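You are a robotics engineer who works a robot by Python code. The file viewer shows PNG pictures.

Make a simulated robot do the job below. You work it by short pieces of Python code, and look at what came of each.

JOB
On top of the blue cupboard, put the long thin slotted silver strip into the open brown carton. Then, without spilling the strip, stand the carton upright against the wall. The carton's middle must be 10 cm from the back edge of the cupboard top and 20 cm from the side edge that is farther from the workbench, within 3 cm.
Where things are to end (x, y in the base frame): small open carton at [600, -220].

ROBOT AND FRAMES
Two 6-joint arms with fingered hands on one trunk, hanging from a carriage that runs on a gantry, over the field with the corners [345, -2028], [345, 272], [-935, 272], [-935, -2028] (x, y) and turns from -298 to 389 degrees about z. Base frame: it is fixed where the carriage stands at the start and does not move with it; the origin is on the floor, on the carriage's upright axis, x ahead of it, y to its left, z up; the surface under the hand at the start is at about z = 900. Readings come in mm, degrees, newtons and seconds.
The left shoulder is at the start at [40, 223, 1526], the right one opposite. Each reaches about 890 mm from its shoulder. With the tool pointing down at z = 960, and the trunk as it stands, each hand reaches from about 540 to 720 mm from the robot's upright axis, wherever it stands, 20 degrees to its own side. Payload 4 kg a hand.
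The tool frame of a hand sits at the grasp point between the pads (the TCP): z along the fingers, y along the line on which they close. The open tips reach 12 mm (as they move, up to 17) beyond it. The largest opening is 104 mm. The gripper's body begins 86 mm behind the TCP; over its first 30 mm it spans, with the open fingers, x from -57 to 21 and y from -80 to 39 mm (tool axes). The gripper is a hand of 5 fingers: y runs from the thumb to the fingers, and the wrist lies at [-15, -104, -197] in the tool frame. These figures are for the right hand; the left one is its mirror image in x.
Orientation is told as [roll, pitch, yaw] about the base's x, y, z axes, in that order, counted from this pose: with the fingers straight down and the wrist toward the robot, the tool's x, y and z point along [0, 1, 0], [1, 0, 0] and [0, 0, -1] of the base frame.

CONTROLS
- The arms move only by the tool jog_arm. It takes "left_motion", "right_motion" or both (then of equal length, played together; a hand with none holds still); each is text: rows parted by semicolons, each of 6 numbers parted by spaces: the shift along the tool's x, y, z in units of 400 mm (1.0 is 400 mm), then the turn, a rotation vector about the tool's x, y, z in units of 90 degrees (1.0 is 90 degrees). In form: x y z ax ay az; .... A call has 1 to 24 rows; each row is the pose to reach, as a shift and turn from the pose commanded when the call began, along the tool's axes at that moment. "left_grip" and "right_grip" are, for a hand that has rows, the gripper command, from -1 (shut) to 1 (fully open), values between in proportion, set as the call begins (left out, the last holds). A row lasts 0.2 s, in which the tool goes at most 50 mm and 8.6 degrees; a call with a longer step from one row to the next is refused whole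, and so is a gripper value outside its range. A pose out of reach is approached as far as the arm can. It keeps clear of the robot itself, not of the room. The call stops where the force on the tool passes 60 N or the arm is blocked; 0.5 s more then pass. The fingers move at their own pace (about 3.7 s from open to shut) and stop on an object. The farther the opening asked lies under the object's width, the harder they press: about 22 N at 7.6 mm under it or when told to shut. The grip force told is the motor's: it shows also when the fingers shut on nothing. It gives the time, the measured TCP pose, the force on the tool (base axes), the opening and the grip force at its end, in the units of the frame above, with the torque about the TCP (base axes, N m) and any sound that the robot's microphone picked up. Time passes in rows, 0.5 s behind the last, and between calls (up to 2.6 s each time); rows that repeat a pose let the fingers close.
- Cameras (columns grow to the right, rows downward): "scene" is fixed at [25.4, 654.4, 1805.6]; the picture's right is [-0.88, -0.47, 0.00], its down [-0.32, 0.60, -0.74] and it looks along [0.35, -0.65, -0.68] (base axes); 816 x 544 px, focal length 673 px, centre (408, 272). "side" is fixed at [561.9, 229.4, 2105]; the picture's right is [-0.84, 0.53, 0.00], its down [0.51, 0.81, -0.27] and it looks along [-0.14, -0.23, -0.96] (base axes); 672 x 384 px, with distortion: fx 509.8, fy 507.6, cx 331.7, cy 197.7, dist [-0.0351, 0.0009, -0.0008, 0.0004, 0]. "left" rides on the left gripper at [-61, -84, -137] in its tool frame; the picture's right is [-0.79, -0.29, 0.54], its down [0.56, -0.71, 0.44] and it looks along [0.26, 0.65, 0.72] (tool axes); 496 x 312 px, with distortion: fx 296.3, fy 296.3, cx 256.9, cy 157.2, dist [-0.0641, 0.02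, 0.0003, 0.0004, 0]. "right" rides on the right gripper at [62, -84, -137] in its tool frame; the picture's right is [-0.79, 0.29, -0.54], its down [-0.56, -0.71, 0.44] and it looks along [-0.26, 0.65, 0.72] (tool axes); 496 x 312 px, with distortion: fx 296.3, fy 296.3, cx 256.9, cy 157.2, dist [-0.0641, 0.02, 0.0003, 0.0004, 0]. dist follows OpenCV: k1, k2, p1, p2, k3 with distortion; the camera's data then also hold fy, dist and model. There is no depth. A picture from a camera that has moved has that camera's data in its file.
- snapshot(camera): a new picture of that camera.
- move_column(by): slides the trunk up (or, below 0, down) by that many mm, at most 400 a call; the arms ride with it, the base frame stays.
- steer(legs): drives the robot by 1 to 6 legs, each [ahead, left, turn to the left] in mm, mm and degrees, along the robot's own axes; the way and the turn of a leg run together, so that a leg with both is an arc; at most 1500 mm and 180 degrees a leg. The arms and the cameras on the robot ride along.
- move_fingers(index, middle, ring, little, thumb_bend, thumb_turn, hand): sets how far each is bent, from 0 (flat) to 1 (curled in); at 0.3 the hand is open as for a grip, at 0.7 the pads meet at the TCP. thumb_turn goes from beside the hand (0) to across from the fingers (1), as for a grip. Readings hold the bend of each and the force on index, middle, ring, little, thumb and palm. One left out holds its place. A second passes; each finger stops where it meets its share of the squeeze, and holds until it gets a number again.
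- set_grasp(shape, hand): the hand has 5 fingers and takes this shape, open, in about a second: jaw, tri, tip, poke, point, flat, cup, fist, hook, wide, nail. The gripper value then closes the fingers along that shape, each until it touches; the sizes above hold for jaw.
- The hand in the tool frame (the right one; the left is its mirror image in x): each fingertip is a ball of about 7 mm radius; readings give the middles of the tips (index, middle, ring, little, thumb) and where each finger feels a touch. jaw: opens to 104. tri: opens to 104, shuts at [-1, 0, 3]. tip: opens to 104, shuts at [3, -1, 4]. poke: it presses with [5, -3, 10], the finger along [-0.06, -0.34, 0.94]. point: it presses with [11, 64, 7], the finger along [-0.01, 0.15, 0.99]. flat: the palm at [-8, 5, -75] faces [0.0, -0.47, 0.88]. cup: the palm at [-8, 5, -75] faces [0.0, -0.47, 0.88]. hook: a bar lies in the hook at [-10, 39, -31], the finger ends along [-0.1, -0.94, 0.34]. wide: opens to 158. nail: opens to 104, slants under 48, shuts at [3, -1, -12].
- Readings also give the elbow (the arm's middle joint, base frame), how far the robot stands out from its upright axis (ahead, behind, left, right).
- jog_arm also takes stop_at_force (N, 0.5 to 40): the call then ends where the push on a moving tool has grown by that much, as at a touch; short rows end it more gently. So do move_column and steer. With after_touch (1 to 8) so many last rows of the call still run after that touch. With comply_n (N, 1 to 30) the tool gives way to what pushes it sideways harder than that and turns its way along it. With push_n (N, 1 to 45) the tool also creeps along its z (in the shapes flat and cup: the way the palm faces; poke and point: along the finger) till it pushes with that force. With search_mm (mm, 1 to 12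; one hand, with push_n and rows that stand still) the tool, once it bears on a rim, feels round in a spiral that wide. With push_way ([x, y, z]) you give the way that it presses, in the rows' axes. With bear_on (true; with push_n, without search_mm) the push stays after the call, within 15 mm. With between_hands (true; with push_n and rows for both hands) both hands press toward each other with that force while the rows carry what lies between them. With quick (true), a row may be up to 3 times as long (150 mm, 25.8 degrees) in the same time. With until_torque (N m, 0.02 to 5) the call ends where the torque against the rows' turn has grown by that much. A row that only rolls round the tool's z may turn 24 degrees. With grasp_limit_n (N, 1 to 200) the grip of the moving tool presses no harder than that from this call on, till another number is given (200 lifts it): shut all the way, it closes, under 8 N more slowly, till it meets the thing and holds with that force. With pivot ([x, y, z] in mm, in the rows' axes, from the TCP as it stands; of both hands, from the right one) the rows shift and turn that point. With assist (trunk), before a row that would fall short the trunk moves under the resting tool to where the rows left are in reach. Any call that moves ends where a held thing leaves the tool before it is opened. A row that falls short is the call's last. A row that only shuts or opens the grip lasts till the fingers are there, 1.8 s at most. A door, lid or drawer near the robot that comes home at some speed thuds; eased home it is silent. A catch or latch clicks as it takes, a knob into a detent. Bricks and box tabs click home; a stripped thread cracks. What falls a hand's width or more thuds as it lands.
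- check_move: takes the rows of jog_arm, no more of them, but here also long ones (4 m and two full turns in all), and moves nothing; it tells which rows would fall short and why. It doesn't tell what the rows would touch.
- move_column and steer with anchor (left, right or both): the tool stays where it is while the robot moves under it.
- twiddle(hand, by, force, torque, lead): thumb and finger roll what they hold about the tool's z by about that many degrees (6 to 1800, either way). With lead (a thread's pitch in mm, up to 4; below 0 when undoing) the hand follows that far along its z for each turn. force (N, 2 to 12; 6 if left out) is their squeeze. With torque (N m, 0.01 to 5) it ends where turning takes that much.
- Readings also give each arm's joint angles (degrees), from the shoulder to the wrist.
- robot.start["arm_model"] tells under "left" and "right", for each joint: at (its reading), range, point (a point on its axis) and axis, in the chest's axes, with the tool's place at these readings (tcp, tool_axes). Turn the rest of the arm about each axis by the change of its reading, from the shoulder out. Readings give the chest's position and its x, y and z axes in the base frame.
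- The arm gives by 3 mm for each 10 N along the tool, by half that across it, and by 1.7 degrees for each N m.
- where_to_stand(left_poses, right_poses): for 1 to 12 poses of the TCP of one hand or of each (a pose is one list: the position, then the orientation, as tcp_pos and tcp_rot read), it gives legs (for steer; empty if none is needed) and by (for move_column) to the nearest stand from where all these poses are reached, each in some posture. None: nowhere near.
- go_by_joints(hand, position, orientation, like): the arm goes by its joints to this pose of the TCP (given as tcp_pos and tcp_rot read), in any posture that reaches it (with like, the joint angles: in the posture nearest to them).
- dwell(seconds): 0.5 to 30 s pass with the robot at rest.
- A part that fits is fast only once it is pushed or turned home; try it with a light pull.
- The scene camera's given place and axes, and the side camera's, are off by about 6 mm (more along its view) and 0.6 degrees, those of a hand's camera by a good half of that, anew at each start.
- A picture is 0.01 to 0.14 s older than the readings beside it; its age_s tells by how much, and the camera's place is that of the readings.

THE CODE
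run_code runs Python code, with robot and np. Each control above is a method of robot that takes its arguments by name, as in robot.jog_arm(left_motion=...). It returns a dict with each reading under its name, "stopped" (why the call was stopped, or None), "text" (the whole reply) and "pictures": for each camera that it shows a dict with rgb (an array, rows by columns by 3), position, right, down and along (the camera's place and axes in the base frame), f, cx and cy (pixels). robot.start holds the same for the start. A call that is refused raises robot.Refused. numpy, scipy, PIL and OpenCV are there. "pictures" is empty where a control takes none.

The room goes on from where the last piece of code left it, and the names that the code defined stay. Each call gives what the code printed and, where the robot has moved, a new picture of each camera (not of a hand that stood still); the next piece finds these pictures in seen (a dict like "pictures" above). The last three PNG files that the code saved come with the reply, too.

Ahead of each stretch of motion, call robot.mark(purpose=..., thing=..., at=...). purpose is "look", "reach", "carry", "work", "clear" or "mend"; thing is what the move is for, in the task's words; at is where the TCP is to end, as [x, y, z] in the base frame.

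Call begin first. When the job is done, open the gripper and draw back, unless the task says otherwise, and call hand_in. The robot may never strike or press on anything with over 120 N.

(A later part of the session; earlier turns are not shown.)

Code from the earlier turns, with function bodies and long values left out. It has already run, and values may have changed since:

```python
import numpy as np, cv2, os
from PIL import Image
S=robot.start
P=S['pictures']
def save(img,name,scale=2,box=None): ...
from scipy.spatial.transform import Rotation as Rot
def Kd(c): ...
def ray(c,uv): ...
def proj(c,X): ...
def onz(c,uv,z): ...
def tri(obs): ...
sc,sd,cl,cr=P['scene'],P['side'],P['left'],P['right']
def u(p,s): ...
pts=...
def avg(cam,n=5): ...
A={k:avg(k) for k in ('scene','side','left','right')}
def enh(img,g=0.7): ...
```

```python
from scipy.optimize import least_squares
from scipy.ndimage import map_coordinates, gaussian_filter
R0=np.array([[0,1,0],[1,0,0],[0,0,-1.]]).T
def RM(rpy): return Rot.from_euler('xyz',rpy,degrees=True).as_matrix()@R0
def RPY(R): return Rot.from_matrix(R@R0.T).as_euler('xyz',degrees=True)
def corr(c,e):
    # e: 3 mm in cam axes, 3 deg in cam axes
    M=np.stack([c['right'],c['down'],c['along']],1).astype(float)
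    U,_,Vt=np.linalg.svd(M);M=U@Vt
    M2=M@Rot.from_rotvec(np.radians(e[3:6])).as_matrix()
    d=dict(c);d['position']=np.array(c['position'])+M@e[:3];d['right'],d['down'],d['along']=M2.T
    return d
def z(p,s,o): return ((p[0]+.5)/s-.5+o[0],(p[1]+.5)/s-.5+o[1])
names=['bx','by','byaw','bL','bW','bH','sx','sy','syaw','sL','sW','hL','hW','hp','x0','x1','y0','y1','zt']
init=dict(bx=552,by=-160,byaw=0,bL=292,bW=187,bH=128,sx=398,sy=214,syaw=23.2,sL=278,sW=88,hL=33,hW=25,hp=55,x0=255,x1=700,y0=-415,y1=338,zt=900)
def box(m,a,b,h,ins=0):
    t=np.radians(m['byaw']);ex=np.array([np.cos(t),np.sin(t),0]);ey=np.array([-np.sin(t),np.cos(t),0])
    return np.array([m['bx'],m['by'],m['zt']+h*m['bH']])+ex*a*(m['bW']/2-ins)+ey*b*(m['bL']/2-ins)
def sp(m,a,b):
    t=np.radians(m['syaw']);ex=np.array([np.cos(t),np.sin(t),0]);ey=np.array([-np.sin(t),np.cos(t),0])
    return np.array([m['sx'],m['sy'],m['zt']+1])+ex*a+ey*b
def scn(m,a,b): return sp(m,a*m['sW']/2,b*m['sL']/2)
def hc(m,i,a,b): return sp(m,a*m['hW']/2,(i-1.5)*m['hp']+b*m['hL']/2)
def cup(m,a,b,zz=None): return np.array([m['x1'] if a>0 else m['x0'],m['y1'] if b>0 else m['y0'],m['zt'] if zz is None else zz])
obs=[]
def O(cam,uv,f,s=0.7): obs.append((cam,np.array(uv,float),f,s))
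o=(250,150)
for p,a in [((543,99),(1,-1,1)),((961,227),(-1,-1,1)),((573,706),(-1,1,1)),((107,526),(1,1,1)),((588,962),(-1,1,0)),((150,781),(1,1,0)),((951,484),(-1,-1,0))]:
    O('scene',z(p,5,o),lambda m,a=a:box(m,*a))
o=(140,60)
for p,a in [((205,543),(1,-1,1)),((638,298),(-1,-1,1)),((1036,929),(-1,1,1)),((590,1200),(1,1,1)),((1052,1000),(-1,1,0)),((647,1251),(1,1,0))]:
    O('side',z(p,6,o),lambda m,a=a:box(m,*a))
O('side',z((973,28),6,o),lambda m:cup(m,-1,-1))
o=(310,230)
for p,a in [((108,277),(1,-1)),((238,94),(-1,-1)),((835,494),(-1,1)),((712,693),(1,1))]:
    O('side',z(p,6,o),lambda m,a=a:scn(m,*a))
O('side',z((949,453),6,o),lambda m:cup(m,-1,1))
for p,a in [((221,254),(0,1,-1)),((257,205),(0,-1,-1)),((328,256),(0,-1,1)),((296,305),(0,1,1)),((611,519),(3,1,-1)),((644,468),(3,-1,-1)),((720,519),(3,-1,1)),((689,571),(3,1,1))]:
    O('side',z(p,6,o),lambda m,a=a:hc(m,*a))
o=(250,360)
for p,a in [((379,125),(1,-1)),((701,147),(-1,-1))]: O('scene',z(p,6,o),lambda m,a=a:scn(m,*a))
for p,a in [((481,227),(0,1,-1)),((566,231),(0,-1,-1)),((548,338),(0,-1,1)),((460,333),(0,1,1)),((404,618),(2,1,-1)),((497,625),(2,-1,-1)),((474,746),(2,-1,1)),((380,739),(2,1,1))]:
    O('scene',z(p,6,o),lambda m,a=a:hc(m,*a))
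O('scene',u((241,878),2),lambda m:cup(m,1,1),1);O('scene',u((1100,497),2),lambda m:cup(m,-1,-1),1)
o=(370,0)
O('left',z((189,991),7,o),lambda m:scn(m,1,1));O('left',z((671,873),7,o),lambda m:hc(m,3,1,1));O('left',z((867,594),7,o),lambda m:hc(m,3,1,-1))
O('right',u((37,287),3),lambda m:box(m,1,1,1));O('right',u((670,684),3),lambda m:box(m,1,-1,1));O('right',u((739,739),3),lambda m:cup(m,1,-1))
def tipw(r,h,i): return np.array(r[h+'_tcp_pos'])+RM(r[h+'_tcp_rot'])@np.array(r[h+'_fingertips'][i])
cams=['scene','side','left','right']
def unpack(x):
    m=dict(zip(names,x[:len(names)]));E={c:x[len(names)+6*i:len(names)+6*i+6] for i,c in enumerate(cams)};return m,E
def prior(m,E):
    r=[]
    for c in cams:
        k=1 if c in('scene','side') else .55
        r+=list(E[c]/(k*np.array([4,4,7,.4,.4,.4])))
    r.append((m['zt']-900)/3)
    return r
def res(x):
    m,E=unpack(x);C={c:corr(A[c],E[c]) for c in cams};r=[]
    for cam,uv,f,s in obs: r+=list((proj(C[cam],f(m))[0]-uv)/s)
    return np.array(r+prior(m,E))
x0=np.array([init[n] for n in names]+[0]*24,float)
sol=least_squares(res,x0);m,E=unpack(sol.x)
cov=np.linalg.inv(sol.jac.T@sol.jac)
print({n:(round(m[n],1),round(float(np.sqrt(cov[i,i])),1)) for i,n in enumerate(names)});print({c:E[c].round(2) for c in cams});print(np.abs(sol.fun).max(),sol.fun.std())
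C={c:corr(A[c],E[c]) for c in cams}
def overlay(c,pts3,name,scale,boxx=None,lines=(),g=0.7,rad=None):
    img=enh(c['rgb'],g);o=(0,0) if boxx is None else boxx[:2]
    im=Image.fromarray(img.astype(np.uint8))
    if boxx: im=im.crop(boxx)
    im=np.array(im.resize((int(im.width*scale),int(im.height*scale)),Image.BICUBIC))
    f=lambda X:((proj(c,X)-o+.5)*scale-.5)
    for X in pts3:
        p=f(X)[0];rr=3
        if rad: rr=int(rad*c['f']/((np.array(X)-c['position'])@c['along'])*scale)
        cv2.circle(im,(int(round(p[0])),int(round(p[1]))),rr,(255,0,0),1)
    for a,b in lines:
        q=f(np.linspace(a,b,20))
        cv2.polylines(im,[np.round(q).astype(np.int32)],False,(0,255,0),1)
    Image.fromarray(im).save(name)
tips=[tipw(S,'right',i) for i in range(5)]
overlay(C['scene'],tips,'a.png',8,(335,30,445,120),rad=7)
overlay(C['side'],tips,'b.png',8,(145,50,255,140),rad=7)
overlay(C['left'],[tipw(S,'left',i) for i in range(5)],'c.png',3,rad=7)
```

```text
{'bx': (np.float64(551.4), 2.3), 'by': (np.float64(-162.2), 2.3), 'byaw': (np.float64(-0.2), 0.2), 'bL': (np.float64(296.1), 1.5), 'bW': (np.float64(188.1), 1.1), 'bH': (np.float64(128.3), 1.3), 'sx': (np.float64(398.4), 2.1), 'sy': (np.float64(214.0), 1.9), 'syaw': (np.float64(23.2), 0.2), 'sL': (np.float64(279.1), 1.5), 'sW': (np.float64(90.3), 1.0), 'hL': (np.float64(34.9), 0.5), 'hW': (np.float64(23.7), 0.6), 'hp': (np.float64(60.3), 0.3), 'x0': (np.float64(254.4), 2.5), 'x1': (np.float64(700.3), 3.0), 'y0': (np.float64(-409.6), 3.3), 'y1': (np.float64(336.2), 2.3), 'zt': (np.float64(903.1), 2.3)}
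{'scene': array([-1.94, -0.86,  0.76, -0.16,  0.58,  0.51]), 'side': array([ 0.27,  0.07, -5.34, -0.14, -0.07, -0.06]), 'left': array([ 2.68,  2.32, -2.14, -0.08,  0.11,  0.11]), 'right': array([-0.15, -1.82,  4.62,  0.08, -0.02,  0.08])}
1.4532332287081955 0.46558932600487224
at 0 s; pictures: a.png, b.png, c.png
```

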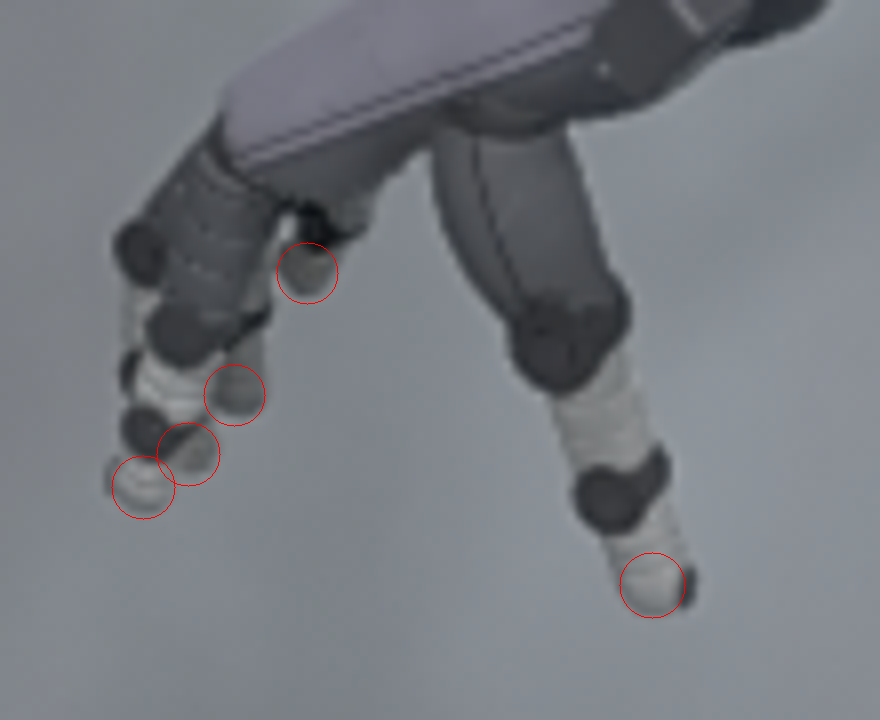

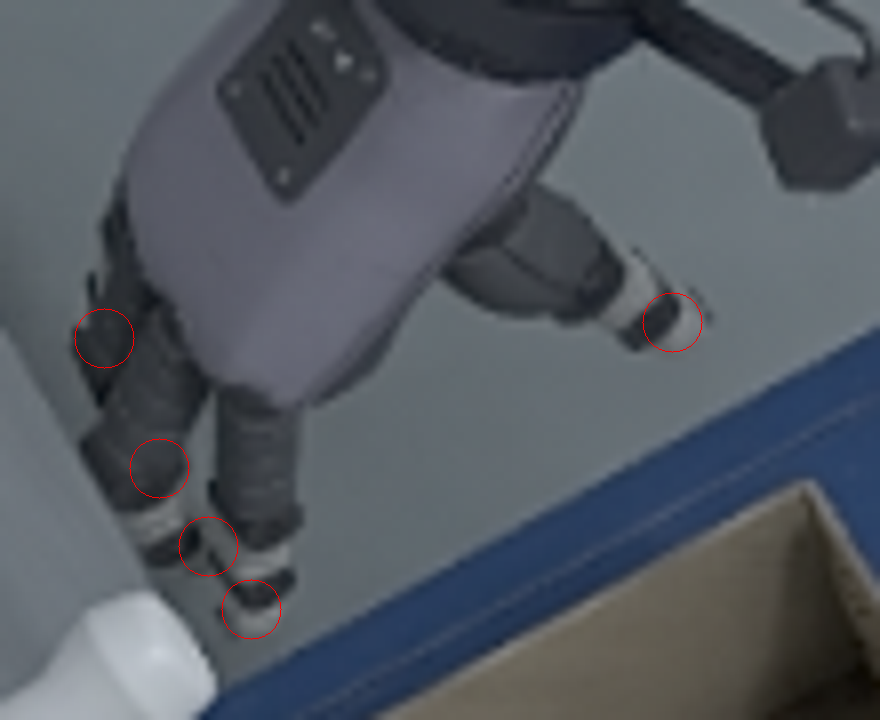

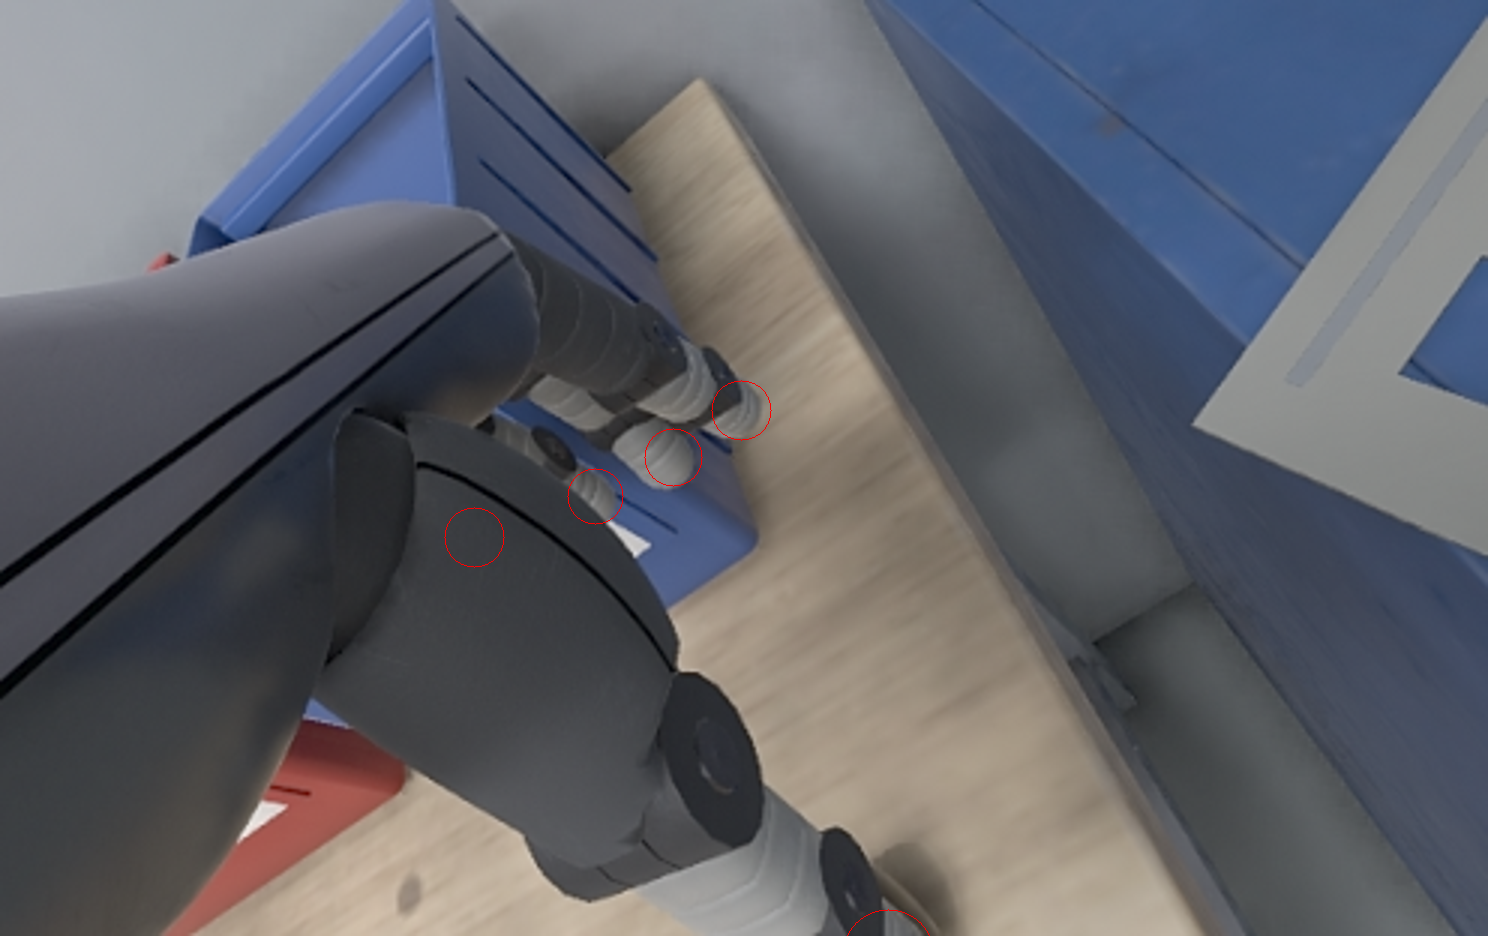

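```python
AM=S['arm_model']
def fk(h,q):
    a=AM[h];T=np.eye(4);pts=[]
    for i in range(7):
        p=np.array(a['point'][i]);ax=np.array(a['axis'][i])
        pts.append((T@np.r_[p,1])[:3])
        if np.linalg.norm(ax)<.1: continue
        R=Rot.from_rotvec(ax/np.linalg.norm(ax)*np.radians(q[i]-a['at'][i])).as_matrix()
        M=np.eye(4);M[:3,:3]=R;M[:3,3]=p-R@p;T=T@M
    return (T@np.r_[a['tcp'],1])[:3],T[:3,:3]@np.array(a['tool_axes']).T,np.array(pts)
def ik(h,pos,R,stand,q0):
    X,Y,H,Z=stand;Rz=Rot.from_euler('z',H,degrees=True).as_matrix();o=np.array([X,Y,Z])
    p=Rz.T@(np.array(pos)-o);Rt=Rz.T@R;idx=[0,1,3,4,5,6];rg=np.array(AM[h]['range'])[idx]
    def f(x):
        q=np.zeros(7);q[idx]=x;a,b,_=fk(h,q)
        return np.r_[a-p,200*Rot.from_matrix(b@Rt.T).as_rotvec()]
    s=least_squares(f,np.clip(np.array(q0)[idx],rg[:,0]+.1,rg[:,1]-.1),bounds=(rg[:,0],rg[:,1]))
    q=np.zeros(7);q[idx]=s.x
    return q,np.linalg.norm(s.fun),fk(h,q)[2]@Rz.T+o
poses=[([398,214,980],-66.8),([398,214,895],-66.8),([398,214,1070],-66.8),([480,20,1070],-80),([551,-162,1070],-90),([551,-162,900],-90),([551,-14,1080],-90),([551,-14,1005],-90),([603,-70,1005],-90),([560,-40,1120],-90)]
print(robot.where_to_stand(left_poses=[p+[0,0,y] for p,y in poses])['text'])
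for st in [(60,-60,-25,1526),(70,-100,-20,1526),(80,-120,-15,1526),(50,-150,0,1450)]:
    print(st);q=np.array(S['left_joint angles'])
    for p,y in poses:
        q,e,pp=ik('left',p,RM([0,0,y]),st,q);print('  ',p,y,q.round(0),round(e,1),'elbow',pp[3].round(0),'wrist',pp[5].round(0))
# pegs
for a,b in [((108,135),(650,753)),((108,135),(521,533)),((295,42),(521,533)),((295,42),(404,333))]:
    print(tri([(C['scene'],u(a,2)),(C['side'],u(b,2.5))]))
print('bench corner',tri([(C['scene'],u((153,968),2)),(C['left'],u((700,78),3))]))
print('bin corner',tri([(C['scene'],u((68,963),2)),(C['left'],u((430,-15),3))]))
```

```text
legs: None
by: None
(60, -60, -25, 1526)
   [398, 214, 980] -66.8 [-59.  59.   0. 118.  57. -16. -30.] 0.0 elbow [ 193.  450. 1409.] wrist [ 371.  316. 1177.]
   [398, 214, 895] -66.8 [-42.  40.   0. 103.  73. -31. -61.] 0.0 elbow [ 145.  391. 1310.] wrist [ 371.  316. 1092.]
   [398, 214, 1070] -66.8 [-66.  68.   0. 126.  14. -17.  18.] 51.6 elbow [ 228.  459. 1445.] wrist [ 376.  270. 1236.]
   [480, 20, 1070] -80 [-66. 139.   0. 112. -86. -19. 172.] 41.3 elbow [ 512.  225. 1604.] wrist [ 482.  129. 1310.]
   [551, -162, 1070] -90 [-66. 147.   0. 113. -71. -36. 159.] 151.1 elbow [ 520.  178. 1616.] wrist [ 489.   86. 1320.]
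   [551, -162, 900] -90 [-66. 147.   0. 111. -69. -27. 157.] 270.6 elbow [ 520.  178. 1616.] wrist [ 497.   86. 1320.]
   [551, -14, 1080] -90 [-66. 147.   0. 106. -86. -24. 172.] 52.4 elbow [ 520.  178. 1616.] wrist [ 518.  105. 1314.]
   [551, -14, 1005] -90 [-66. 147.   0. 106. -87. -20. 172.] 114.7 elbow [ 520.  178. 1616.] wrist [ 518.  106. 1314.]
   [603, -70, 1005] -90 [-66. 147.   0. 103. -83. -26. 172.] 145.4 elbow [ 520.  178. 1616.] wrist [ 536.  104. 1315.]
   [560, -40, 1120] -90 [-66. 147.   0. 106. -85. -29. 172.] 49.4 elbow [ 520.  178. 1616.] wrist [ 520.  104. 1315.]
(70, -100, -20, 1526)
   [398, 214, 980] -66.8 [-57.  66.   0. 116.  76. -15. -45.] 0.0 elbow [ 195.  426. 1424.] wrist [ 371.  316. 1177.]
   [398, 214, 895] -66.8 [-39.  43.   0.  99.  80. -35. -69.] 0.0 elbow [ 138.  362. 1311.] wrist [ 371.  316. 1092.]
   [398, 214, 1070] -66.8 [-66.  74.   0. 122.  22. -10.  12.] 55.6 elbow [ 227.  432. 1460.] wrist [ 381.  274. 1229.]
   [480, 20, 1070] -80 [-66. 139.   0. 112. -90. -19. 172.] 40.2 elbow [ 496.  220. 1605.] wrist [ 473.  128. 1309.]
   [551, -162, 1070] -90 [-66. 147.   0. 114. -72. -36. 155.] 153.6 elbow [ 507.  178. 1616.] wrist [ 475.   83. 1321.]
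   [551, -162, 900] -90 [-66. 147.   0. 112. -71. -27. 155.] 272.1 elbow [ 507.  178. 1616.] wrist [ 485.   84. 1320.]
   [551, -14, 1080] -90 [-66. 147.   0. 106. -91. -25. 172.] 56.6 elbow [ 507.  178. 1616.] wrist [ 510.  109. 1313.]
   [551, -14, 1005] -90 [-66. 147.   0. 106. -91. -21. 172.] 116.7 elbow [ 507.  178. 1616.] wrist [ 510.  110. 1313.]
   [603, -70, 1005] -90 [-66. 147.   0. 103. -88. -27. 172.] 149.8 elbow [ 507.  178. 1616.] wrist [ 526.  109. 1314.]
   [560, -40, 1120] -90 [-66. 147.   0. 106. -89. -30. 172.] 55.3 elbow [ 507.  178. 1617.] wrist [ 512.  108. 1314.]
(80, -120, -15, 1526)
   [398, 214, 980] -66.8 [-50.  64.   0. 114.  82. -25. -55.] 0.0 elbow [ 162.  408. 1405.] wrist [ 371.  316. 1177.]
   [398, 214, 895] -66.8 [-34.  42.   0.  97.  80. -42. -73.] 0.0 elbow [ 122.  337. 1296.] wrist [ 371.  316. 1092.]
   [398, 214, 1070] -66.8 [ -60.  102.    0.  114.  164.   -8. -106.] 40.9 elbow [ 337.  391. 1535.] wrist [ 403.  303. 1236.]
   [480, 20, 1070] -80 [-66. 147.   0. 130. 116.  28. -36.] 37.7 elbow [ 491.  195. 1616.] wrist [ 484.  147. 1298.]
   [551, -162, 1070] -90 [-66. 147.   0. 120.  77.  38.  -5.] 165.0 elbow [ 491.  195. 1616.] wrist [ 554.  124. 1308.]
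   [551, -162, 900] -90 [-66. 147.   0. 122.  85.  29. -15.] 278.0 elbow [ 491.  195. 1616.] wrist [ 541.  129. 1304.]
   [551, -14, 1080] -90 [-66. 147.   0. 118.  80.  26.  -7.] 49.2 elbow [ 491.  195. 1616.] wrist [ 563.  131. 1308.]
   [551, -14, 1005] -90 [-66. 147.   0. 120.  91.  23. -18.] 112.5 elbow [ 491.  195. 1616.] wrist [ 548.  138. 1303.]
   [603, -70, 1005] -90 [-66. 147.   0. 115.  78.  28.  -5.] 149.7 elbow [ 491.  195. 1616.] wrist [ 580.  134. 1312.]
   [560, -40, 1120] -90 [-65. 147.   0. 115.  69.  30.   5.] 48.3 elbow [ 490.  195. 1619.] wrist [ 581.  124. 1319.]
(50, -150, 0, 1450)
   [398, 214, 980] -66.8 [-17.  52.   0. 114.  78. -65. -55.] 0.0 elbow [  55.  342. 1237.] wrist [ 371.  316. 1177.]
   [398, 214, 895] -66.8 [-12.  37.   0. 100.  70. -70. -68.] 0.0 elbow [  61.  279. 1174.] wrist [ 371.  316. 1092.]
   [398, 214, 1070] -66.8 [-34.  96.   0. 125. 105. -29. -50.] 0.6 elbow [ 134.  415. 1461.] wrist [ 371.  316. 1267.]
   [480, 20, 1070] -80 [  12.    2.    0.  118.   43. -115.  -56.] 1.6 elbow [ 193.   84. 1121.] wrist [ 476.  127. 1266.]
   [551, -162, 1070] -90 [  29.  -23.    0.   86.   21. -110.  -71.] 18.4 elbow [ 271.  -61. 1188.] wrist [ 581.  -36. 1258.]
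   [551, -162, 900] -90 [ 26. -20.   0.  61.  18. -83. -83.] 0.0 elbow [ 257.  -46. 1172.] wrist [ 566.  -58. 1097.]
   [551, -14, 1080] -90 [  26.   -4.    0.   99.   39. -115.  -67.] 10.7 elbow [ 267.   50. 1154.] wrist [ 562.   97. 1270.]
   [551, -14, 1005] -90 [  23.   -5.    0.   89.   35. -108.  -76.] 0.0 elbow [ 254.   45. 1147.] wrist [ 566.   90. 1202.]
   [603, -70, 1005] -90 [  33.  -11.    0.   72.   28. -101.  -78.] 0.0 elbow [ 300.    9. 1184.] wrist [ 618.   34. 1202.]
   [560, -40, 1120] -90 [  29.   -7.    0.  100.   39. -115.  -64.] 25.6 elbow [ 280.   33. 1164.] wrist [ 567.   79. 1299.]
(array([ 639.7,  191.8, 1486.1]), [52.3, 52.3])
(array([ 656.3,  120.8, 1492.1]), [106.8, 106.8])
(array([ 639. ,   61. , 1492.7]), [48.2, 48.2])
(array([ 655.5,   -7.5, 1501.8]), [96.6, 96.6])
bench corner (array([697.4, 424.4, 905.5]), [0.2, 0.2])
bin corner (array([ 656.2,  478.9, 1028.5]), [0.4, 0.4])
at 0 s; pictures: scene, side
```

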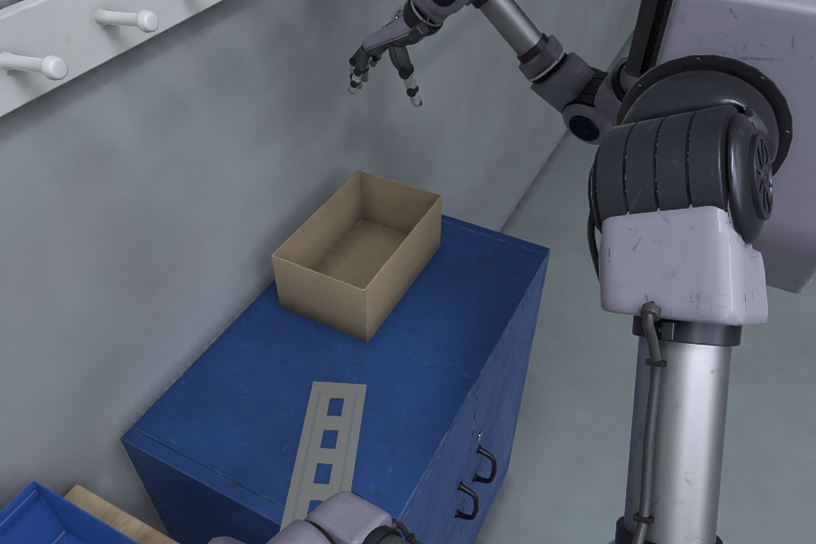

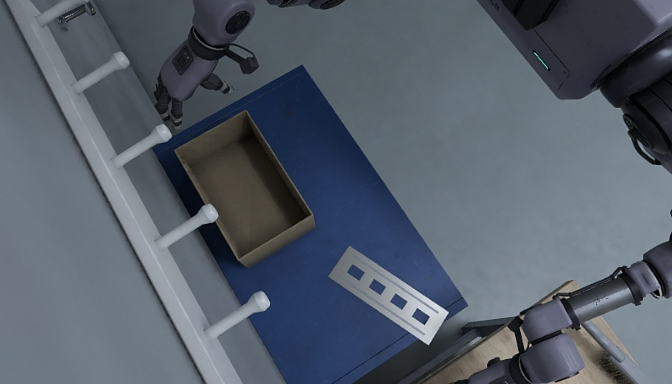

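```python
def seq(h,st,poses,q):
    print(st)
    for p,y in poses:
        q,e,pp=ik(h,p,RM(y if np.ndim(y) else [0,0,y]),st,q);print('  ',p,y,q.round(0),round(e,1),'elbow',pp[3].round(0),'wrist',pp[5].round(0))
    return q
q=seq('left',(0,0,0,1526),[([365,380,985],-20),([380,300,985],-45),([398,214,960],-66.8),([398,214,895],-66.8),([398,214,980],-66.8),([398,214,1030],-66.8),([398,214,1070],-66.8)],S['left_joint angles'])
for st in [(101,-202,-23.2,1526),(120,-240,-18,1526),(100,-240,-20,1526)]:
    seq('left',st,poses[4:],q)
print(tri([(C['scene'],u((295,42),2)),(C['side'],u((650,753),2.5))]))
for b in [(650,753),(521,533),(404,333),(300,152)]: print(onz(C['side'],u(b,2.5),1520).round(0))
o_,r_=ray(C['side'],u((190,35),2.5));print('handle',o_+r_*(650-o_[0])/r_[0],o_+r_*(1050-o_[2])/r_[2])
```

```text
(0, 0, 0, 1526)
   [365, 380, 985] -20 [-22.  33.   0. 109.  38. -48. -13.] 0.0 elbow [ -41.  409. 1246.] wrist [ 272.  430. 1182.]
   [380, 300, 985] -45 [-13.  23.   0. 109.  46. -66. -42.] 0.0 elbow [  -2.  356. 1210.] wrist [ 317.  384. 1182.]
   [398, 214, 960] -66.8 [ -3.   7.   0. 100.  41. -81. -66.] 0.0 elbow [  55.  267. 1184.] wrist [ 371.  316. 1157.]
   [398, 214, 895] -66.8 [ -0.   6.   0.  86.  42. -73. -74.] 0.0 elbow [  69.  259. 1184.] wrist [ 371.  316. 1092.]
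   [398, 214, 980] -66.8 [ -3.   8.   0. 103.  41. -84. -64.] 0.0 elbow [  54.  270. 1184.] wrist [ 371.  316. 1177.]
   [398, 214, 1030] -66.8 [ -3.   9.   0. 112.  42. -90. -57.] 0.0 elbow [  55.  278. 1185.] wrist [ 371.  316. 1227.]
   [398, 214, 1070] -66.8 [ -1.  11.   0. 118.  44. -95. -52.] 0.0 elbow [  61.  287. 1187.] wrist [ 371.  316. 1267.]
(101, -202, -23.2, 1526)
   [551, -162, 1070] -90 [ -2.  11.   0. 118.  44. -95. -52.] 0.0 elbow [ 270.   37. 1187.] wrist [ 566.  -58. 1267.]
   [551, -162, 900] -90 [ -1.   6.   0.  87.  42. -73. -74.] 0.0 elbow [ 265.   11. 1184.] wrist [ 566.  -58. 1097.]
   [551, -14, 1080] -90 [-21.  57.   0. 121.  79. -61. -49.] 0.0 elbow [ 303.  267. 1339.] wrist [ 566.   90. 1277.]
   [551, -14, 1005] -90 [-16.  41.   0. 109.  70. -68. -61.] 0.0 elbow [ 274.  210. 1266.] wrist [ 566.   90. 1202.]
   [603, -70, 1005] -90 [ -1.  27.   0. 100.  60. -80. -63.] 0.0 elbow [ 309.  123. 1220.] wrist [ 618.   34. 1202.]
   [560, -40, 1120] -90 [-15.  56.   0. 125.  77. -66. -42.] 0.0 elbow [ 318.  258. 1333.] wrist [ 575.   64. 1317.]
(120, -240, -18, 1526)
   [551, -162, 1070] -90 [ -2.  10.   0. 119.  45. -98. -56.] 0.0 elbow [ 263.   11. 1186.] wrist [ 566.  -58. 1267.]
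   [551, -162, 900] -90 [ -1.   6.   0.  88.  42. -77. -78.] 0.0 elbow [ 260.  -16. 1183.] wrist [ 566.  -58. 1097.]
   [551, -14, 1080] -90 [-18.  55.   0. 119.  80. -67. -55.] 0.0 elbow [ 283.  236. 1327.] wrist [ 566.   90. 1277.]
   [551, -14, 1005] -90 [-14.  40.   0. 108.  72. -73. -66.] 0.0 elbow [ 262.  179. 1261.] wrist [ 566.   90. 1202.]
   [603, -70, 1005] -90 [ -0.  26.   0. 100.  60. -84. -67.] 0.0 elbow [ 302.   94. 1217.] wrist [ 618.   34. 1202.]
   [560, -40, 1120] -90 [-13.  54.   0. 124.  79. -72. -48.] 0.0 elbow [ 298.  229. 1322.] wrist [ 575.   64. 1317.]
(100, -240, -20, 1526)
   [551, -162, 1070] -90 [ -1.  14.   0. 117.  49. -95. -54.] 0.0 elbow [ 266.   28. 1192.] wrist [ 566.  -58. 1267.]
   [551, -162, 900] -90 [  0.   8.   0.  85.  44. -75. -77.] 0.0 elbow [ 262.   -9. 1186.] wrist [ 566.  -58. 1097.]
   [551, -14, 1080] -90 [-18.  57.   0. 117.  83. -64. -55.] 0.0 elbow [ 286.  238. 1341.] wrist [ 566.   90. 1277.]
   [551, -14, 1005] -90 [-13.  42.   0. 105.  74. -71. -66.] 0.0 elbow [ 265.  182. 1270.] wrist [ 566.   90. 1202.]
   [603, -70, 1005] -90 [  1.  29.   0.  97.  63. -82. -67.] 0.0 elbow [ 303.   98. 1224.] wrist [ 618.   34. 1202.]
   [560, -40, 1120] -90 [-13.  57.   0. 121.  82. -68. -48.] 0.0 elbow [ 301.  233. 1339.] wrist [ 575.   64. 1317.]
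(array([ 610.1,  149.4, 1510.8]), [1.0, 1.0])
[ 610.  151. 1520.]
[ 610.   29. 1520.]
[ 610.  -94. 1520.]
[ 610. -216. 1520.]
handle [ 650.         -473.45522416 1347.6090549 ] [ 684.16028965 -748.33381344 1050.        ]
at 0 s; pictures: none, as the robot has not moved
```

```python
from scipy.interpolate import CubicSpline, PchipInterpolator
last=S
def pose(h,r=None):
    r=r or last; return np.array(r[h+'_tcp_pos'],float),RM(r[h+'_tcp_rot'])
def rows_from(p0,Ra,pl):
    out=[]
    for p,R in pl:
        d=Ra.T@(np.array(p)-p0)/400;w=np.degrees(Rot.from_matrix(Ra.T@R).as_rotvec())/90
        out.append(' '.join('%.5f'%v for v in np.r_[d,w]))
    return '; '.join(out)
def path(h,wps,step=40,ang=7,n=None,hold=0,start=None):
    p0,Ra=start or pose(h)
    X=[np.r_[p0,0,0,0]]+[np.r_[p,np.degrees(Rot.from_matrix(Ra.T@R).as_rotvec())] for p,R in wps];X=np.array(X)
    d=[max(np.linalg.norm(b[:3]-a[:3])/step,np.linalg.norm(b[3:]-a[3:])/ang,1e-3) for a,b in zip(X[:-1],X[1:])]
    t=np.r_[0,np.cumsum(d)];f=PchipInterpolator(t,X)
    n=n or int(min(24-hold,max(2,np.ceil(t[-1]+2))))
    w=np.minimum(1,np.minimum(np.arange(1,n+1),np.arange(n,0,-1))/3.);s=np.cumsum(w)/w.sum()*t[-1]
    pl=[(v[:3],Ra@Rot.from_rotvec(np.radians(v[3:])).as_matrix()) for v in f(s)]
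    pl+=[pl[-1]]*hold
    return rows_from(p0,Ra,pl)
def show(r,h='left'):
    global last; last=r
    print('t',r.get('time'),'stopped',r['stopped'])
    for k in r:
        if k.startswith(h) or k in('robot x, y, heading','chest position') or 'sound' in k: print('  ',k,r[k])
robot.mark(purpose='reach',thing='long thin slotted silver strip',at=[400,214,896])
r=robot.set_grasp(shape='nail',hand='left');show(r)
Rg=RM([0,0,-66.8])
rows=path('left',[([401,214,945],Rg)],step=35,ang=7)
ck=robot.check_move(left_motion=rows);print(ck['text'])
```

```text
t 0.9 stopped None
   left_tcp_pos [351.3, 455.1, 981.4]
   left_tcp_rot [-0.1, 0.0, -0.1]
   left_force [-0.2, 0.5, -0.9]
   left_moment [0.0, 0.02, 0.01]
   left_opening 99.0
   left_finger_force 0.0
   left_shape nail
   left_bend [0.32, 0.9, 0.92, 0.92, 0.3, 0.98]
   left_finger forces [0.0, 0.1, 0.0, 0.0, 0.1, 0.0]
   left_fingertips [[-10.9, 57.6, 3.5], [10.0, -3.7, -42.5], [26.3, -7.6, -50.0], [42.1, -9.9, -54.2], [-0.1, -59.0, 2.2]]
   left_joint angles [-27.4, 39.5, 0.0, 104.6, 26.5, -37.9, 15.1]
   left_elbow [-54.5, 441.9, 1279.4]
   robot x, y, heading [-0.3, 0.1, 0.2]
   chest position [0.5, 0.9, 1525.9]
every row is in reach
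left fingertips at the last pose, as now bent (base frame): [[414.0, 159.0, 941.0], [409.0, 223.0, 986.0], [422.0, 232.0, 994.0], [436.0, 241.0, 999.0], [378.0, 270.0, 942.0]]
at 1 s; pictures: scene, left, side
```

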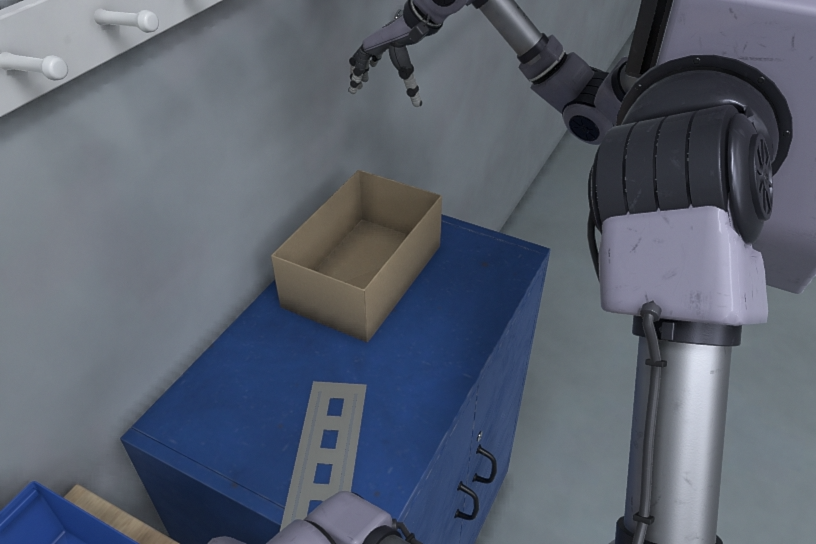

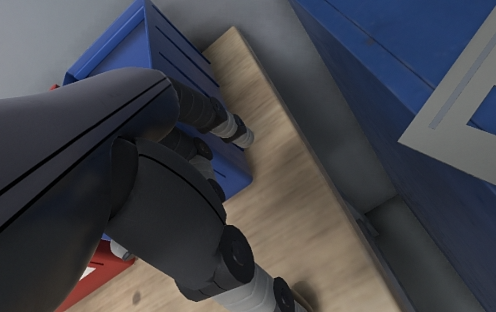

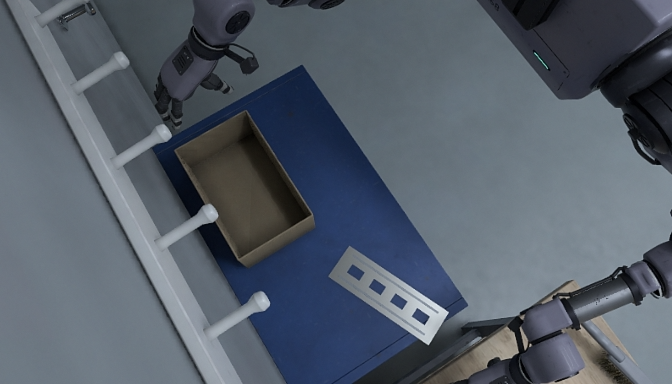

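```python
Rg=RM([0,0,-62])
tp=np.array([398.4,214,935])+Rg@np.array([4,0,0])
r=robot.jog_arm(left_motion=path('left',[(tp,Rg)],step=32,ang=7),left_grip=-0.29);show(r)
B={k:avg(k,3) for k in ('scene','side','left')};rB=r
def striplines(m):
    L=[(scn(m,*a),scn(m,*b)) for a,b in [((1,1),(1,-1)),((1,-1),(-1,-1)),((-1,-1),(-1,1)),((-1,1),(1,1))]]
    for i in range(4): L+=[(hc(m,i,*a),hc(m,i,*b)) for a,b in [((1,1),(1,-1)),((1,-1),(-1,-1)),((-1,-1),(-1,1)),((-1,1),(1,1))]]
    return L
tips=[tipw(r,'left',i) for i in (0,4)];print(tips)
overlay(corr(B['left'],E['left']),tips,'a.png',3,lines=striplines(m)[4:16],rad=7)
overlay(corr(B['scene'],E['scene']),tips,'b.png',5,(250,340,450,544),rad=7)
save(enh(B['left']['rgb']),'c.png',3)
```

```text
t 3.5 stopped None
   left_tcp_pos [402.5, 218.7, 933.7]
   left_tcp_rot [0.2, 0.1, -61.8]
   left_force [0.1, -0.2, 0.9]
   left_moment [0.01, 0.0, -0.01]
   left_opening 36.8
   left_finger_force 0.1
   left_shape nail
   left_bend [0.67, 0.93, 0.95, 0.96, 0.46, 1.0]
   left_finger forces [0.0, 0.0, 0.1, 0.0, 0.0, 0.1]
   left_fingertips [[-7.6, 25.2, -12.0], [9.6, -3.8, -47.1], [25.5, -7.3, -54.7], [41.7, -9.1, -60.3], [-0.4, -27.3, -13.8]]
   left_joint angles [-2.6, 7.0, 0.0, 94.8, 40.0, -74.9, -65.1]
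   left_elbow [58.1, 264.4, 1183.8]
   left joints allow a turn about the tool's z of [110.0, -70.0]
   robot x, y, heading [-0.3, 0.1, 0.2]
   chest position [0.5, 0.9, 1525.9]
[array([407.68335496, 192.86161173, 945.62939743]), array([389.21579169, 242.52654082, 947.54614611])]
at 4 s; pictures: scene, left, side, a.png, b.png, c.png
```

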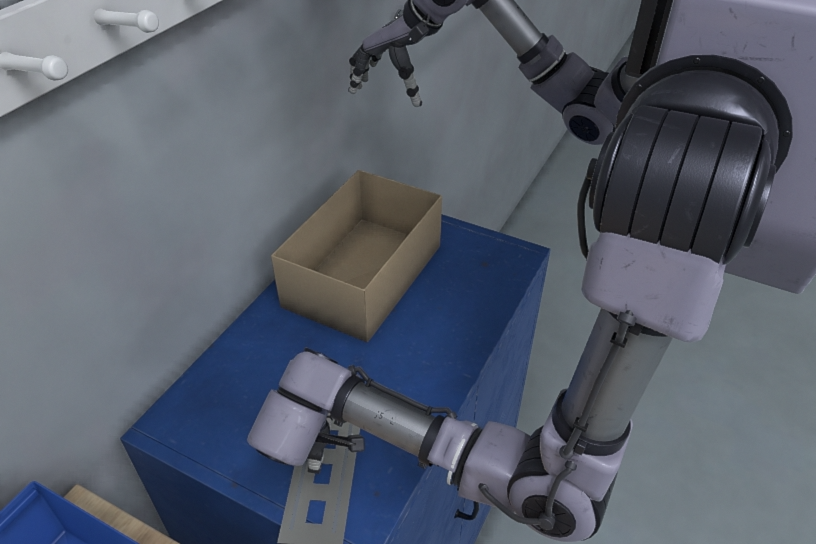

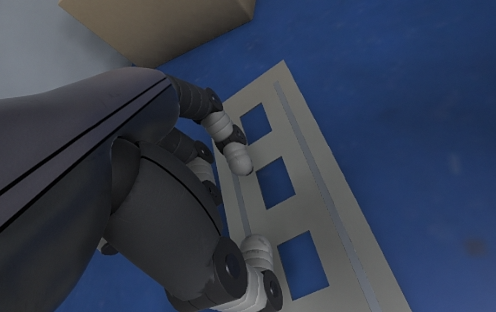

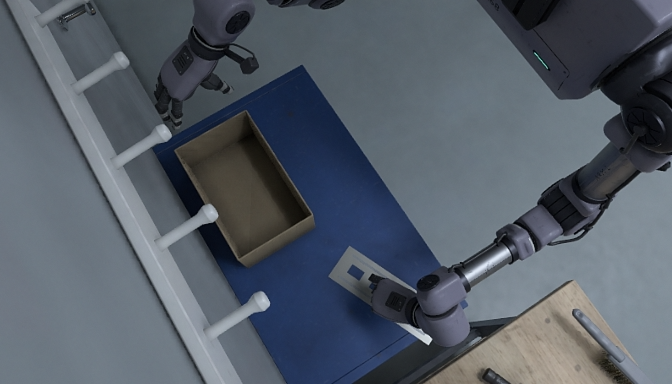

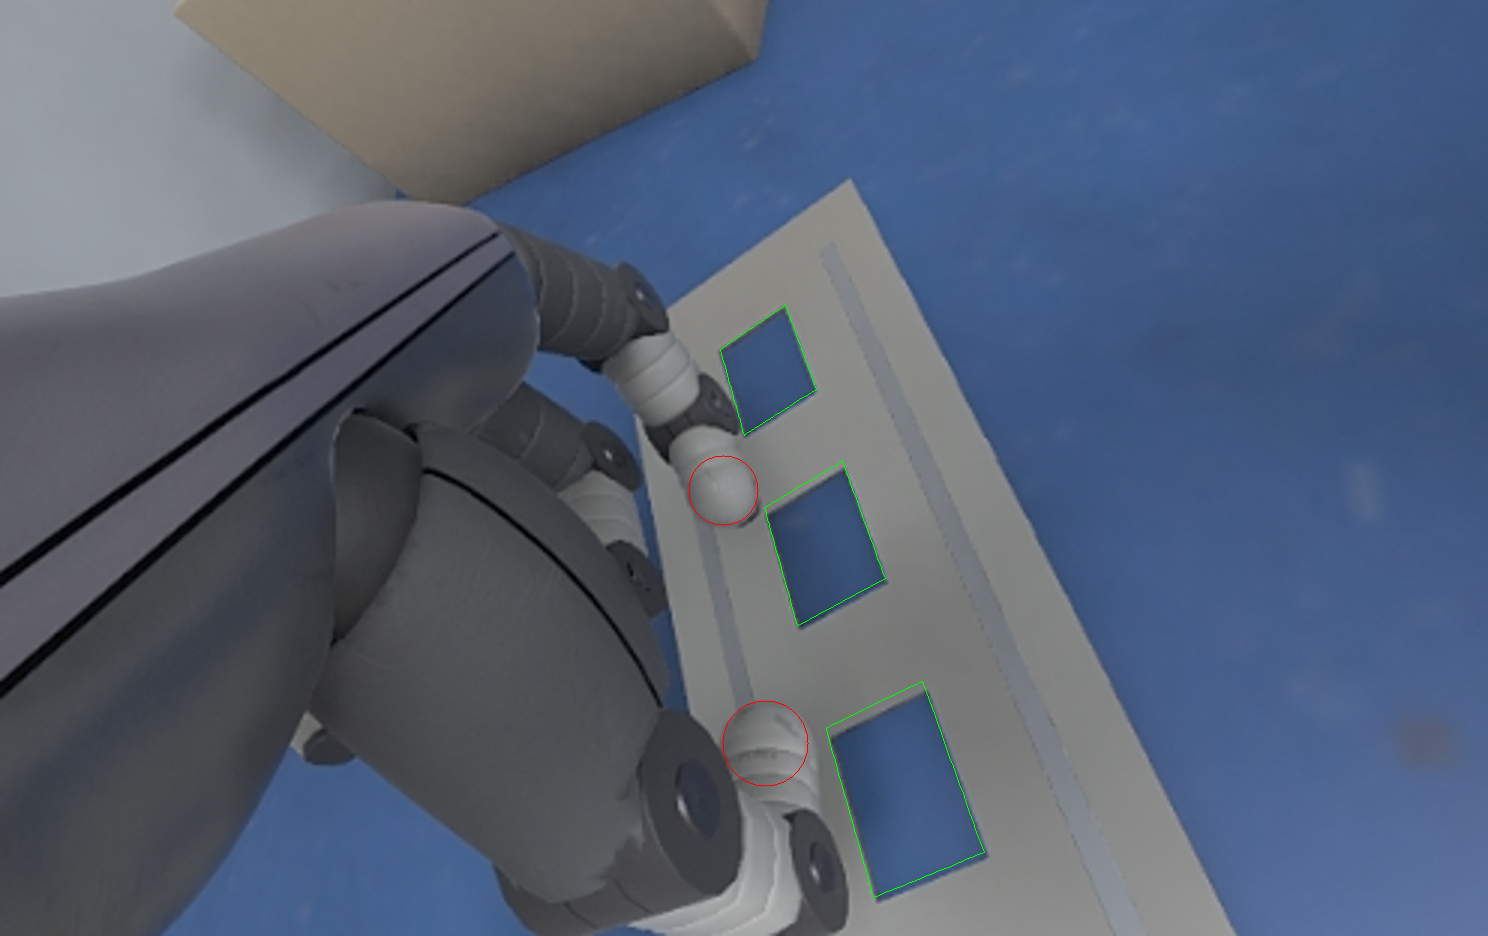

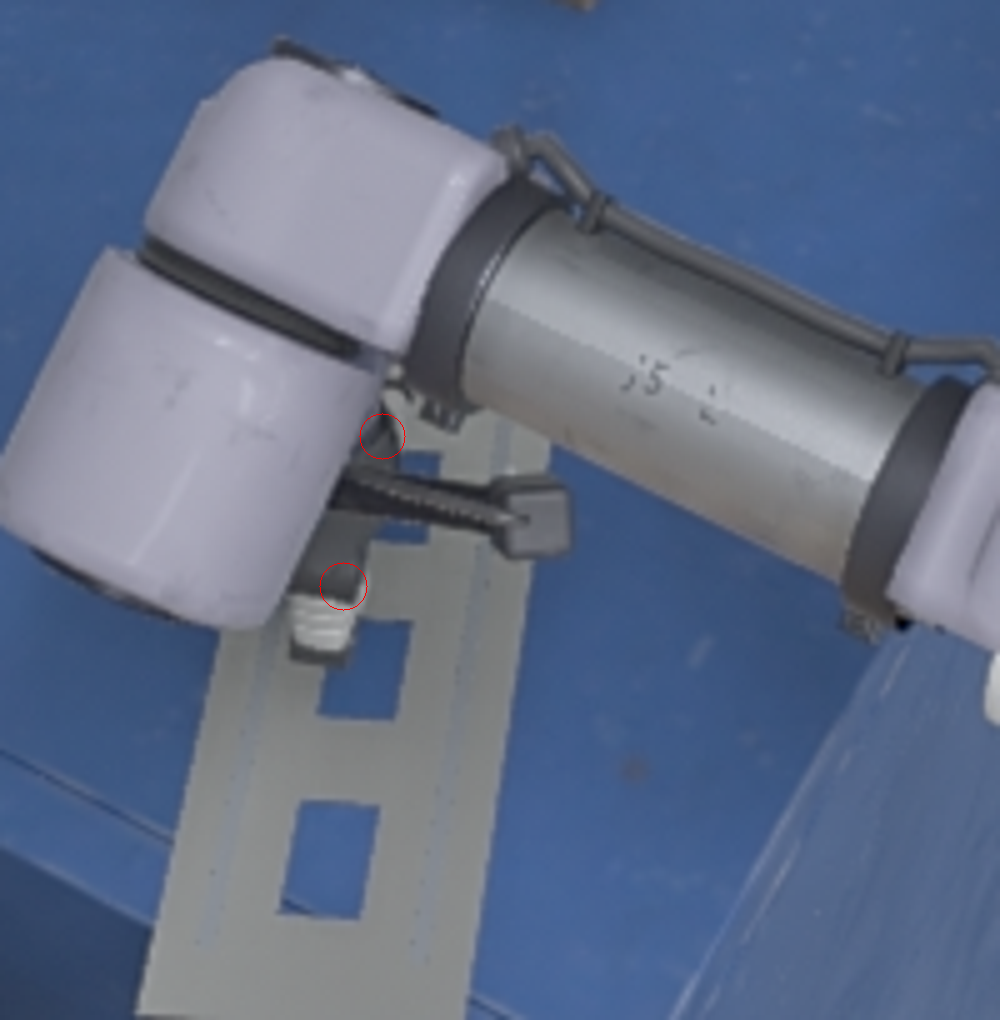

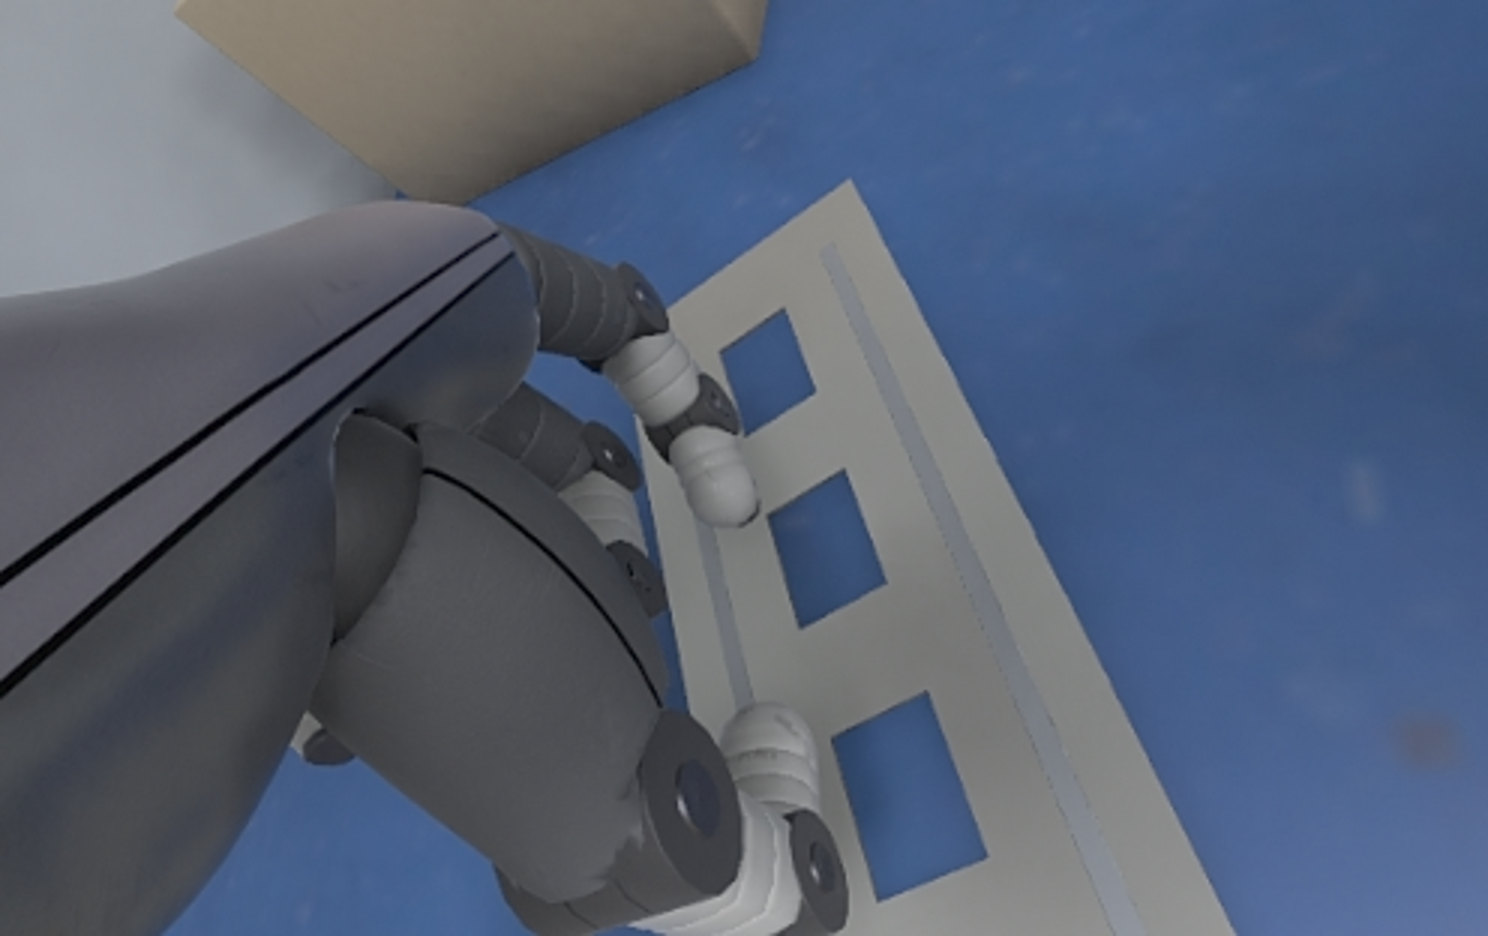

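```python
V={c:(A[c],c) for c in cams};V['leftB']=(B['left'],'left');V['sceneB']=(B['scene'],'scene')
for p,a in [((720,352),(0,1,-1)),((785,308),(0,-1,-1)),((816,392),(0,-1,1)),((746,437),(0,1,1)),((767,514),(1,1,-1)),((845,468),(1,-1,-1)),((887,583),(1,-1,1)),((801,630),(1,1,1)),((831,738),(2,1,-1)),((927,690),(2,-1,-1)),((988,856),(2,-1,1)),((877,902),(2,1,1))]:
    O('leftB',u(p,3),lambda m,a=a:hc(m,*a),.5)
O('leftB',u((851,178),3),lambda m:scn(m,-1,-1),.5);O('leftB',u((758,59),3),lambda m:box(m,-1,1,0));O('leftB',u((174,13),3),lambda m:box(m,1,1,1))
O('leftB',u((724,492),3),lambda m:tipw(rB,'left',0),1.2);O('leftB',u((769,745),3),lambda m:tipw(rB,'left',4),1.2)
O('scene',z((651,583),8,(335,30)),lambda m:tipw(S,'right',4));O('scene',z((141,482),8,(335,30)),lambda m:tipw(S,'right',0))
O('side',z((673,321),8,(145,50)),lambda m:tipw(S,'right',4));O('side',z((251,606),8,(145,50)),lambda m:tipw(S,'right',0))
for p,a in [((299,799),(3,1,-1)),((381,804),(3,-1,-1)),((360,920),(3,-1,1)),((277,914),(3,1,1))]: O('sceneB',z(p,5,(250,340)),lambda m,a=a:hc(m,*a))
O('sceneB',z((137,1013),5,(250,340)),lambda m:scn(m,1,1))
def res(x):
    m,E=unpack(x);Cc={k:corr(v[0],E[v[1]]) for k,v in V.items()};r=[]
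    for cam,uv,f,s in obs: r+=list((proj(Cc[cam],f(m))[0]-uv)/s)
    return np.array(r+prior(m,E))
sol=least_squares(res,sol.x);m,E=unpack(sol.x);cov=np.linalg.inv(sol.jac.T@sol.jac)
print({n:(round(float(m[n]),1),round(float(np.sqrt(cov[i,i])),1)) for i,n in enumerate(names)});print({c:E[c].round(2) for c in cams});print(np.abs(sol.fun).max(),sol.fun.std())
save(enh(B['left']['rgb']),'c.png',9,(215,135,345,305))
```

```text
{'bx': (551.7, 0.9), 'by': (-161.6, 1.0), 'byaw': (-0.2, 0.1), 'bL': (296.1, 1.1), 'bW': (188.3, 0.8), 'bH': (129.2, 0.8), 'sx': (398.8, 0.6), 'sy': (214.9, 0.4), 'syaw': (23.2, 0.1), 'sL': (279.3, 0.9), 'sW': (90.3, 0.7), 'hL': (34.0, 0.2), 'hW': (23.5, 0.2), 'hp': (60.3, 0.2), 'x0': (254.5, 1.3), 'x1': (701.3, 1.8), 'y0': (-409.4, 1.9), 'y1': (337.1, 1.2), 'zt': (901.9, 1.2)}
{'scene': array([-1.81, -0.69, -0.22, -0.2 ,  0.56,  0.58]), 'side': array([ 0.12,  0.07, -5.83, -0.18, -0.06, -0.04]), 'left': array([ 1.91,  1.7 , -0.59, -0.28,  0.24,  0.36]), 'right': array([-0.4 , -2.04,  5.1 ,  0.1 , -0.04,  0.11])}
1.6487918427834207 0.5078469701538803
at 4 s; pictures: c.png
```

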